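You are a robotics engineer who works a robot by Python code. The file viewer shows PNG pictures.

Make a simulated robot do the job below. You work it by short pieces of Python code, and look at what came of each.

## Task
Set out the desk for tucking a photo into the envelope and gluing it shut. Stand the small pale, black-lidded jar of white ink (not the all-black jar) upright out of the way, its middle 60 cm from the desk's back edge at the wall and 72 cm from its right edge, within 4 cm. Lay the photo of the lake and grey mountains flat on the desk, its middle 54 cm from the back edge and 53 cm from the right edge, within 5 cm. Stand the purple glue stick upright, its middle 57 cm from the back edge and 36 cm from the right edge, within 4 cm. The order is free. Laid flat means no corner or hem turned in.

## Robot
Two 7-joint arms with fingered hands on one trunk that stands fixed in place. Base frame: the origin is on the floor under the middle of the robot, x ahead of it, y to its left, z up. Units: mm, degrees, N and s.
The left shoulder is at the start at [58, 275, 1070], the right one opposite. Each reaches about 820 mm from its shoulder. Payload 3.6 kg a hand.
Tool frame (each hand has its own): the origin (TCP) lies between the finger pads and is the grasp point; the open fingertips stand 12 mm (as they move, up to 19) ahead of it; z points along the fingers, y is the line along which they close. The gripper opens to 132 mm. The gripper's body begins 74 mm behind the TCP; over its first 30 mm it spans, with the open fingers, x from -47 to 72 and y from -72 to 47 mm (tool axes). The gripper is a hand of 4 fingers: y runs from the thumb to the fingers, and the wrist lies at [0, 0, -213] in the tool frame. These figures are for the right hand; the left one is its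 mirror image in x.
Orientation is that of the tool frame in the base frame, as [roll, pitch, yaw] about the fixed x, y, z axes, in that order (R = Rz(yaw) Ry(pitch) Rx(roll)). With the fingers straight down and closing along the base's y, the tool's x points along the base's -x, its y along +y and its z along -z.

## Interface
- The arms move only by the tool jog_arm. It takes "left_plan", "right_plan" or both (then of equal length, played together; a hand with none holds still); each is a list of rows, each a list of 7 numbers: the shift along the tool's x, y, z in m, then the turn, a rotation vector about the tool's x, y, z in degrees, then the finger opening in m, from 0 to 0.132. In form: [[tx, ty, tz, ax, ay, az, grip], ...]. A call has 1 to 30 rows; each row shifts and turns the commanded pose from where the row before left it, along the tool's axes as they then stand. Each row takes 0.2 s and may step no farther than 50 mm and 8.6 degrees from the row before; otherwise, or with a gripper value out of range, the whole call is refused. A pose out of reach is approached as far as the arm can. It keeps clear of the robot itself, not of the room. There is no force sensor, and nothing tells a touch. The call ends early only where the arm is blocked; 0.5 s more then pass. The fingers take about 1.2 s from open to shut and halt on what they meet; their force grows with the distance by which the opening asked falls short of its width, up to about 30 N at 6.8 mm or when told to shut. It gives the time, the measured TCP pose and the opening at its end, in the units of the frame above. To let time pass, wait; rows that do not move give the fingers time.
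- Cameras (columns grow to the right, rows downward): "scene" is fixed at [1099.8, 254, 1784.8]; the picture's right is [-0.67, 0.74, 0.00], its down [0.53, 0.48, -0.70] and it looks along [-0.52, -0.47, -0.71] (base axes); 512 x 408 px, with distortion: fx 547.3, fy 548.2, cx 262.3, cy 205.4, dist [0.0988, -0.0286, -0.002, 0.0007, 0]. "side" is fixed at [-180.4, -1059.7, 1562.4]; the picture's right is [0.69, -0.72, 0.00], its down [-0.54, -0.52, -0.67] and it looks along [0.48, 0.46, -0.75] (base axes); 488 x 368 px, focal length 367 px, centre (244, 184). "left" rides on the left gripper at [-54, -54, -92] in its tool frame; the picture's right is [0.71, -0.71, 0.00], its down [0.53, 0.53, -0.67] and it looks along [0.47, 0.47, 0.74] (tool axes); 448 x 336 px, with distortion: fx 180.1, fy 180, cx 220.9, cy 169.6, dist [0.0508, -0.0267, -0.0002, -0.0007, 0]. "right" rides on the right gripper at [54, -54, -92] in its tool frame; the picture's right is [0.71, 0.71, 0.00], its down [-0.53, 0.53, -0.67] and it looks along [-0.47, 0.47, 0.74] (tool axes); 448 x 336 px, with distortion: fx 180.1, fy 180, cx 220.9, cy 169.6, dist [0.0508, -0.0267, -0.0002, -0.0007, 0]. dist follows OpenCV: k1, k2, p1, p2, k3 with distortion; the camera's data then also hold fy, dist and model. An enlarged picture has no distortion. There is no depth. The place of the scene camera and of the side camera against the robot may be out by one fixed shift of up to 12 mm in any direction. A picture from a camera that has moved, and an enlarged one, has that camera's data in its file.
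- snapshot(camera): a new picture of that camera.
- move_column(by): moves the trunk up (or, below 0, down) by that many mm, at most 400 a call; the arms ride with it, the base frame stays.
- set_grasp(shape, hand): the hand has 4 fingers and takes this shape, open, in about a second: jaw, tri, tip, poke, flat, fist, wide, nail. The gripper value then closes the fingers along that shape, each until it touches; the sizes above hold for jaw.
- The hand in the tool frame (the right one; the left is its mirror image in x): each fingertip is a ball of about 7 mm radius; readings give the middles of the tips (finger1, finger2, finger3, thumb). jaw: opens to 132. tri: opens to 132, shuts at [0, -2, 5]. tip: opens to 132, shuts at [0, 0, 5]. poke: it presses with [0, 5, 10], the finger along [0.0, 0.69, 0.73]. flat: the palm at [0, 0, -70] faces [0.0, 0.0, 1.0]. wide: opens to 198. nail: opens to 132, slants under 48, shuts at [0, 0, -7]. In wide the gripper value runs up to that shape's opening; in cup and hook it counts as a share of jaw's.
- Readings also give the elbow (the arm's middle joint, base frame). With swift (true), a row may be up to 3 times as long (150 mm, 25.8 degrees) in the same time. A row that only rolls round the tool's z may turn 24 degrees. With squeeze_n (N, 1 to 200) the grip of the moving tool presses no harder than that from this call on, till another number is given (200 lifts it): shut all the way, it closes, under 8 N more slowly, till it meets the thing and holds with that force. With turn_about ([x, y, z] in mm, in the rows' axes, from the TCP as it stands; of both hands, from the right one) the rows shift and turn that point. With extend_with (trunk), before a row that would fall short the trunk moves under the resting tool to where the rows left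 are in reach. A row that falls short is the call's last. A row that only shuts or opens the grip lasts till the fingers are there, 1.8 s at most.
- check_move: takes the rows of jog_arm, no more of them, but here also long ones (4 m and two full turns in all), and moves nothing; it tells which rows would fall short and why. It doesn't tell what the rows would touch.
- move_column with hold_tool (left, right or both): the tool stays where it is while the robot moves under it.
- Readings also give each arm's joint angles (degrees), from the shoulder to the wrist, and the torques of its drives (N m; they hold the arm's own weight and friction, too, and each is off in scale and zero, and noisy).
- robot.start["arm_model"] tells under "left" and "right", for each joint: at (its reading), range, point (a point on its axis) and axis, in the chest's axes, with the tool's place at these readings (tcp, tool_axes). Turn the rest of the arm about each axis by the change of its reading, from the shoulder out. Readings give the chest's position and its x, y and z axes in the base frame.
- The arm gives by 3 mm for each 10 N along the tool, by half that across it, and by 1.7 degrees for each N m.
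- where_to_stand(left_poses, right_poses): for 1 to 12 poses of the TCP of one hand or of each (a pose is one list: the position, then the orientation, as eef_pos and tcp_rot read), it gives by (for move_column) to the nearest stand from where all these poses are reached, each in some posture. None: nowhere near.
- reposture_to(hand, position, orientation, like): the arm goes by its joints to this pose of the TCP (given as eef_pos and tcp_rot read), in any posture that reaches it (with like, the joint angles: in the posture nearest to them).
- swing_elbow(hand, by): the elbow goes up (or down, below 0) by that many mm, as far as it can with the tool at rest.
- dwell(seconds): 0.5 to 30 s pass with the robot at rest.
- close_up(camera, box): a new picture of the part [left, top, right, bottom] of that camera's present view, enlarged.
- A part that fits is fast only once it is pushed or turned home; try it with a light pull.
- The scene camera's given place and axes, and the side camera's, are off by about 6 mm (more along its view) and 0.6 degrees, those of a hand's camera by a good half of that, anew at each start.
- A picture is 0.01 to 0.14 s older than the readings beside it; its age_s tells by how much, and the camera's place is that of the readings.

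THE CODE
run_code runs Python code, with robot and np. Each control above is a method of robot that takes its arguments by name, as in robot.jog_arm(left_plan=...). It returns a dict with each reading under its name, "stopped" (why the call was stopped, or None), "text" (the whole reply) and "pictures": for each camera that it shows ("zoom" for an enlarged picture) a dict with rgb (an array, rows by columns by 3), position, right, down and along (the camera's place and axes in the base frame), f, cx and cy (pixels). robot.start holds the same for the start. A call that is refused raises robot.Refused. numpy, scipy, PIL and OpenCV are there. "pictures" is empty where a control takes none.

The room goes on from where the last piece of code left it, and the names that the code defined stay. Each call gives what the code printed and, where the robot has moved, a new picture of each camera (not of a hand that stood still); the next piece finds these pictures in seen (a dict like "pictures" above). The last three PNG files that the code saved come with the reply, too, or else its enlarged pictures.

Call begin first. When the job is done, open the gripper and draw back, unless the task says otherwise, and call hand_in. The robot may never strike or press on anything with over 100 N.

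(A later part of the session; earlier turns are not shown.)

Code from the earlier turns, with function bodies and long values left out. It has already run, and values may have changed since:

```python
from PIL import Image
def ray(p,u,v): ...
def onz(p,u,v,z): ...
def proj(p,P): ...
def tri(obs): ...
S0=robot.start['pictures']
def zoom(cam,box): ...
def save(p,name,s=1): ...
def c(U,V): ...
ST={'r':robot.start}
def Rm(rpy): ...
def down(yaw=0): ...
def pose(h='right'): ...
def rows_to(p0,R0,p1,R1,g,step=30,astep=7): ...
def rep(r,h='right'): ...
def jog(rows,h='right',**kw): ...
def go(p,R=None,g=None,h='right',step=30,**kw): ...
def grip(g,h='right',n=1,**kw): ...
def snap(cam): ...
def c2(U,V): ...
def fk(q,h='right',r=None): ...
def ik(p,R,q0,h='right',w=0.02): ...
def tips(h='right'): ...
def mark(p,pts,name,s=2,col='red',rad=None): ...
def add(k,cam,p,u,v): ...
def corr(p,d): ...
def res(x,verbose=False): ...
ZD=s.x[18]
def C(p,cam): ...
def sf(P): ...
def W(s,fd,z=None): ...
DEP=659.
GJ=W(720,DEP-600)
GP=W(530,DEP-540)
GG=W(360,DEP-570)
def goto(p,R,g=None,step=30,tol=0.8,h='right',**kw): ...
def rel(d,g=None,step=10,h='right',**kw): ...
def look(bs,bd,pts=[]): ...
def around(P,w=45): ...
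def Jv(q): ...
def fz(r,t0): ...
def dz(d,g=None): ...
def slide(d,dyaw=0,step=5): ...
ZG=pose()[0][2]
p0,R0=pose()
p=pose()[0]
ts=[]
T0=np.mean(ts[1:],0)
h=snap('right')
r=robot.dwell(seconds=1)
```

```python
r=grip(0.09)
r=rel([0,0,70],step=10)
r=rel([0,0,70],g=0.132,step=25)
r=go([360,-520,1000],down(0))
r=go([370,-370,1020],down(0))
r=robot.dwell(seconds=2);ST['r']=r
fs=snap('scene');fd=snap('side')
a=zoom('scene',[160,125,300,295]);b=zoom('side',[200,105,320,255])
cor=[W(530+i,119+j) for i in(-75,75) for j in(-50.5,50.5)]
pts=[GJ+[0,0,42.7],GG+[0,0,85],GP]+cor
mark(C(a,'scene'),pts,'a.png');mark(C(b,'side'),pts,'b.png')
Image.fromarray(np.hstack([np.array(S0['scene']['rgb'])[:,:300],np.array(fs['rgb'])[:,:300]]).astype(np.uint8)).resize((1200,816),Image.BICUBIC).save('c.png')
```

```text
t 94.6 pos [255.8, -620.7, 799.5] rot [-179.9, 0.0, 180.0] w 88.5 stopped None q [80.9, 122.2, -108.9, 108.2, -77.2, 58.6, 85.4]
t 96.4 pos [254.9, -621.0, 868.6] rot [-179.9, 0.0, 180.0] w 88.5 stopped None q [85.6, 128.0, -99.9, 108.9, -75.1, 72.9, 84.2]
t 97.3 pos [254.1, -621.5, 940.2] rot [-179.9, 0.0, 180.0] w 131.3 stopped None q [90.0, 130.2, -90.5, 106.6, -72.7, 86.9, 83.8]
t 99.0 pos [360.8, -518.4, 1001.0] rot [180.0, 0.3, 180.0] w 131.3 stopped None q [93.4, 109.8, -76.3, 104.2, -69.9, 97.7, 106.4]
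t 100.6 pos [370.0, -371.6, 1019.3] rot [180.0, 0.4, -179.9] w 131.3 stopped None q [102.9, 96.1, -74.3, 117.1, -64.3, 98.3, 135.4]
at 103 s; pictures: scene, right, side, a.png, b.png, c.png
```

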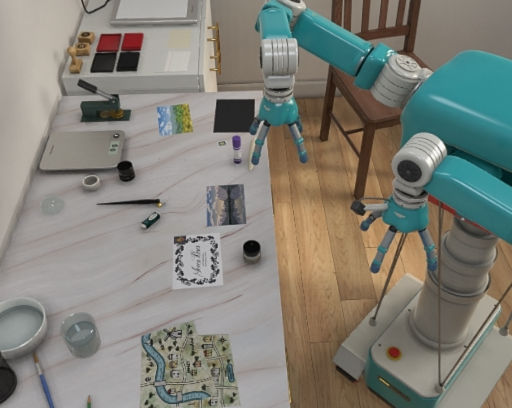

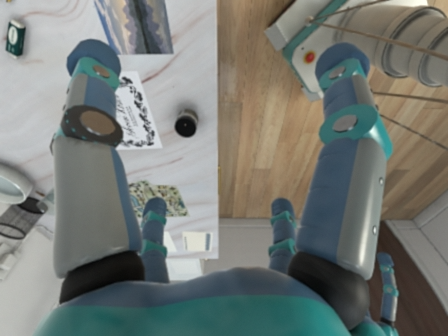

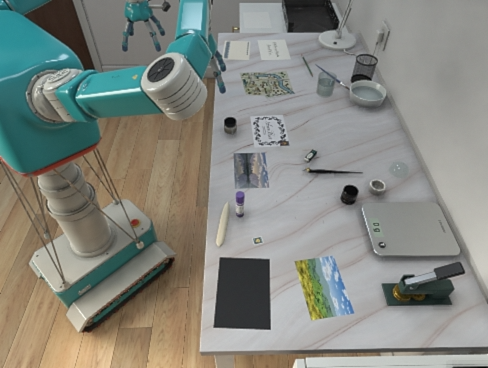

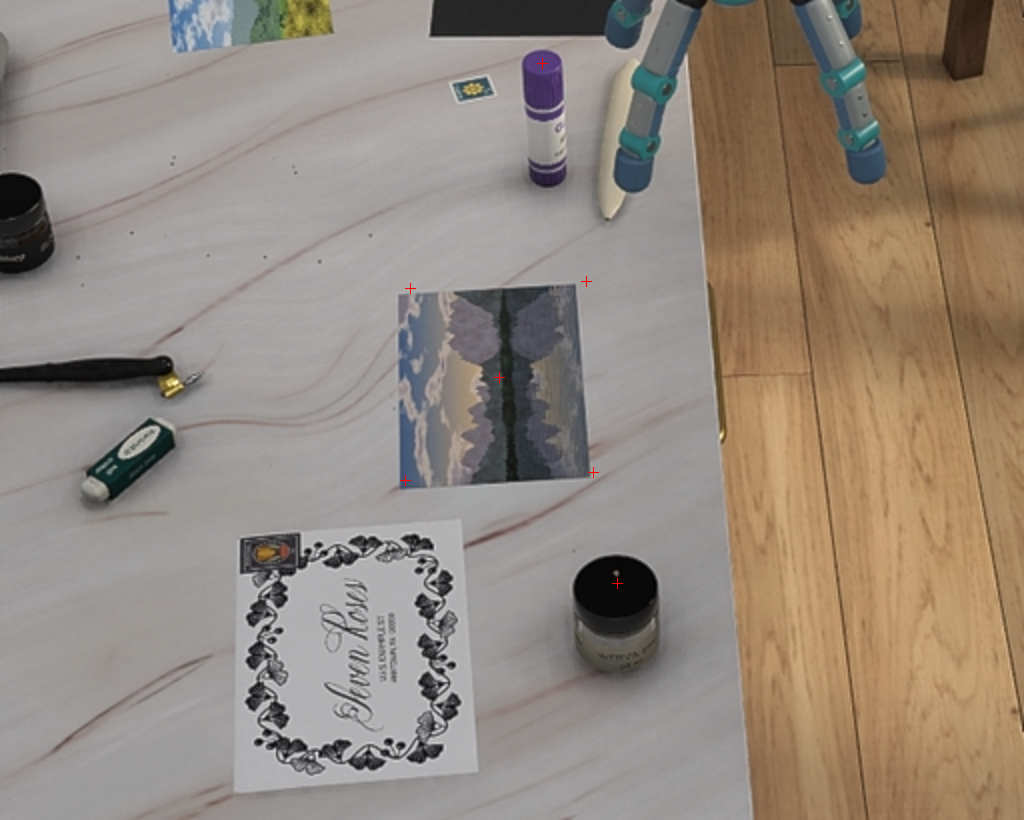

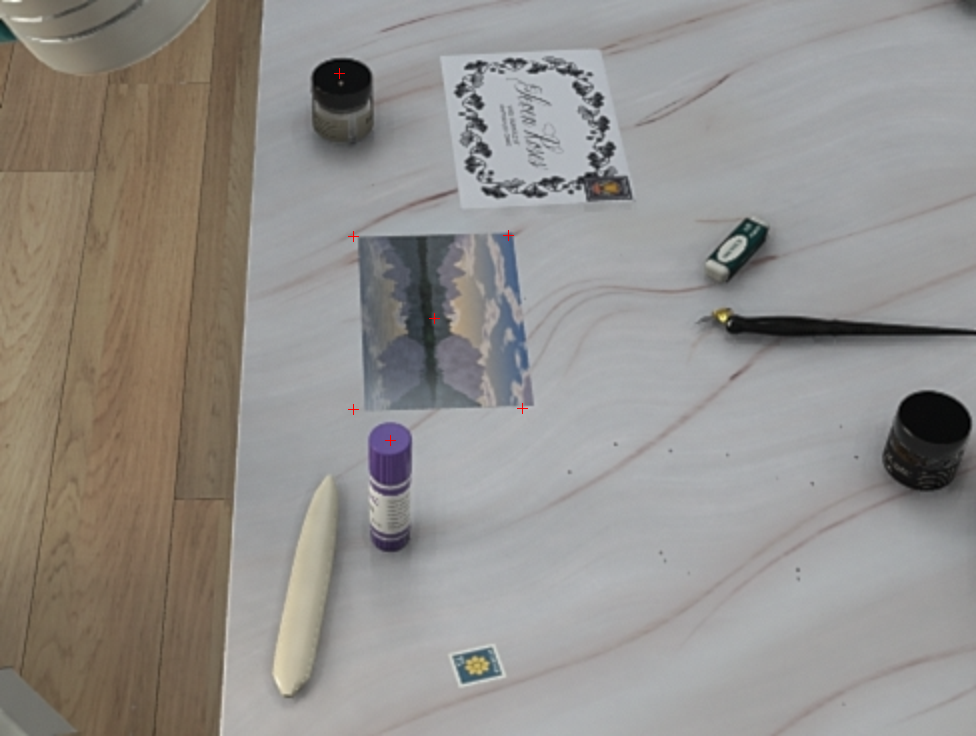

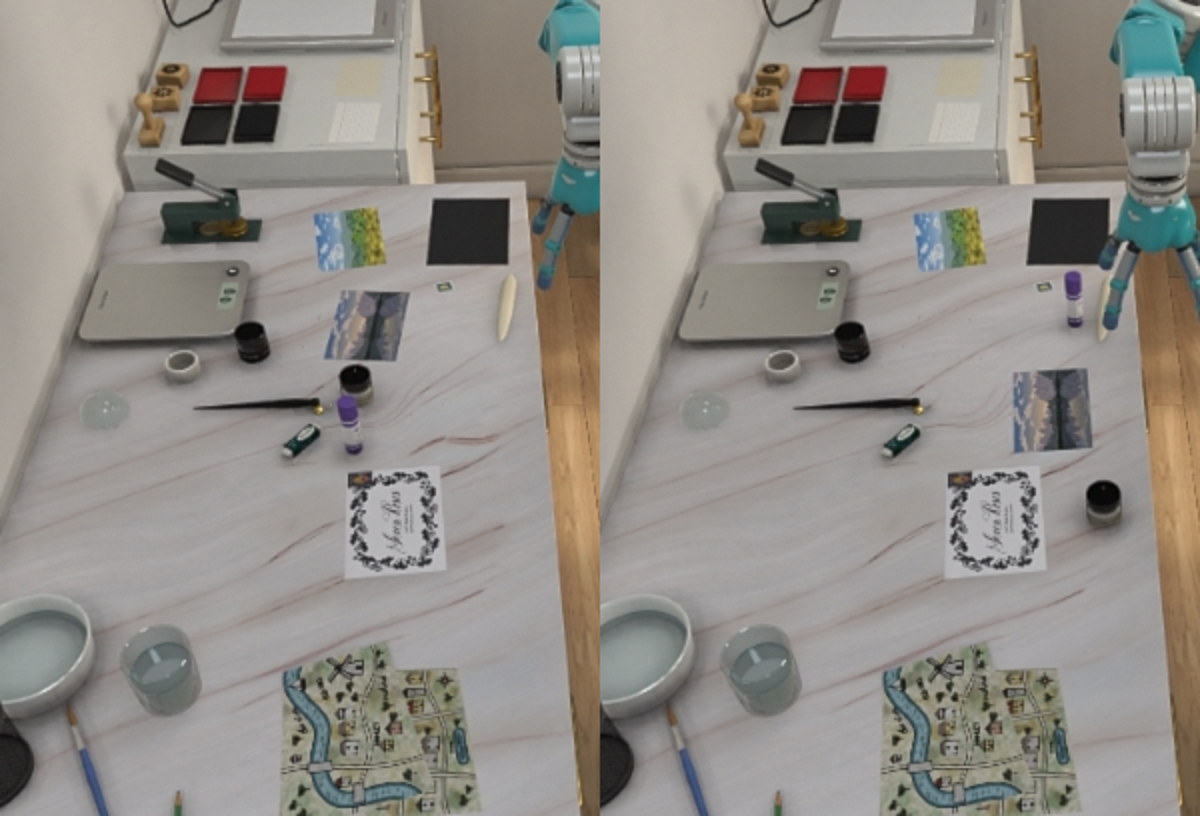

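```python
aC,bC=C(a,'scene'),C(b,'side')
def meas(pa,pb):
    X,e=tri([(aC,*c2(*pa)),(bC,*c2(*pb))]);s_,f_=sf(X);return np.array([DEP-f_,s_,X[2]-ZD])
print('back, right, height')
print('jar lid',meas((615,586),(342,77)));print('glue top',meas((543,62),(390,439)))
cs=np.array([meas(*x) for x in [((398,294),(533,405)),((576,284),(364,411)),((590,477),(358,237)),((400,489),(513,233))]]);print(cs,cs.mean(0))
```

```text
back, right, height
jar lid [598.6 719.4  40.1]
glue top [570.4 360.2  85.9]
[[482.5 458.6  -0.8]
 [584.4 455.3  -1.4]
 [588.1 606.4  -1.9]
 [486.4 609.5  -1.9]] [535.4 532.4  -1.5]
at 103 s; pictures: none, as the robot has not moved
```

Request:
hand_in()

```text
Handed in.
```

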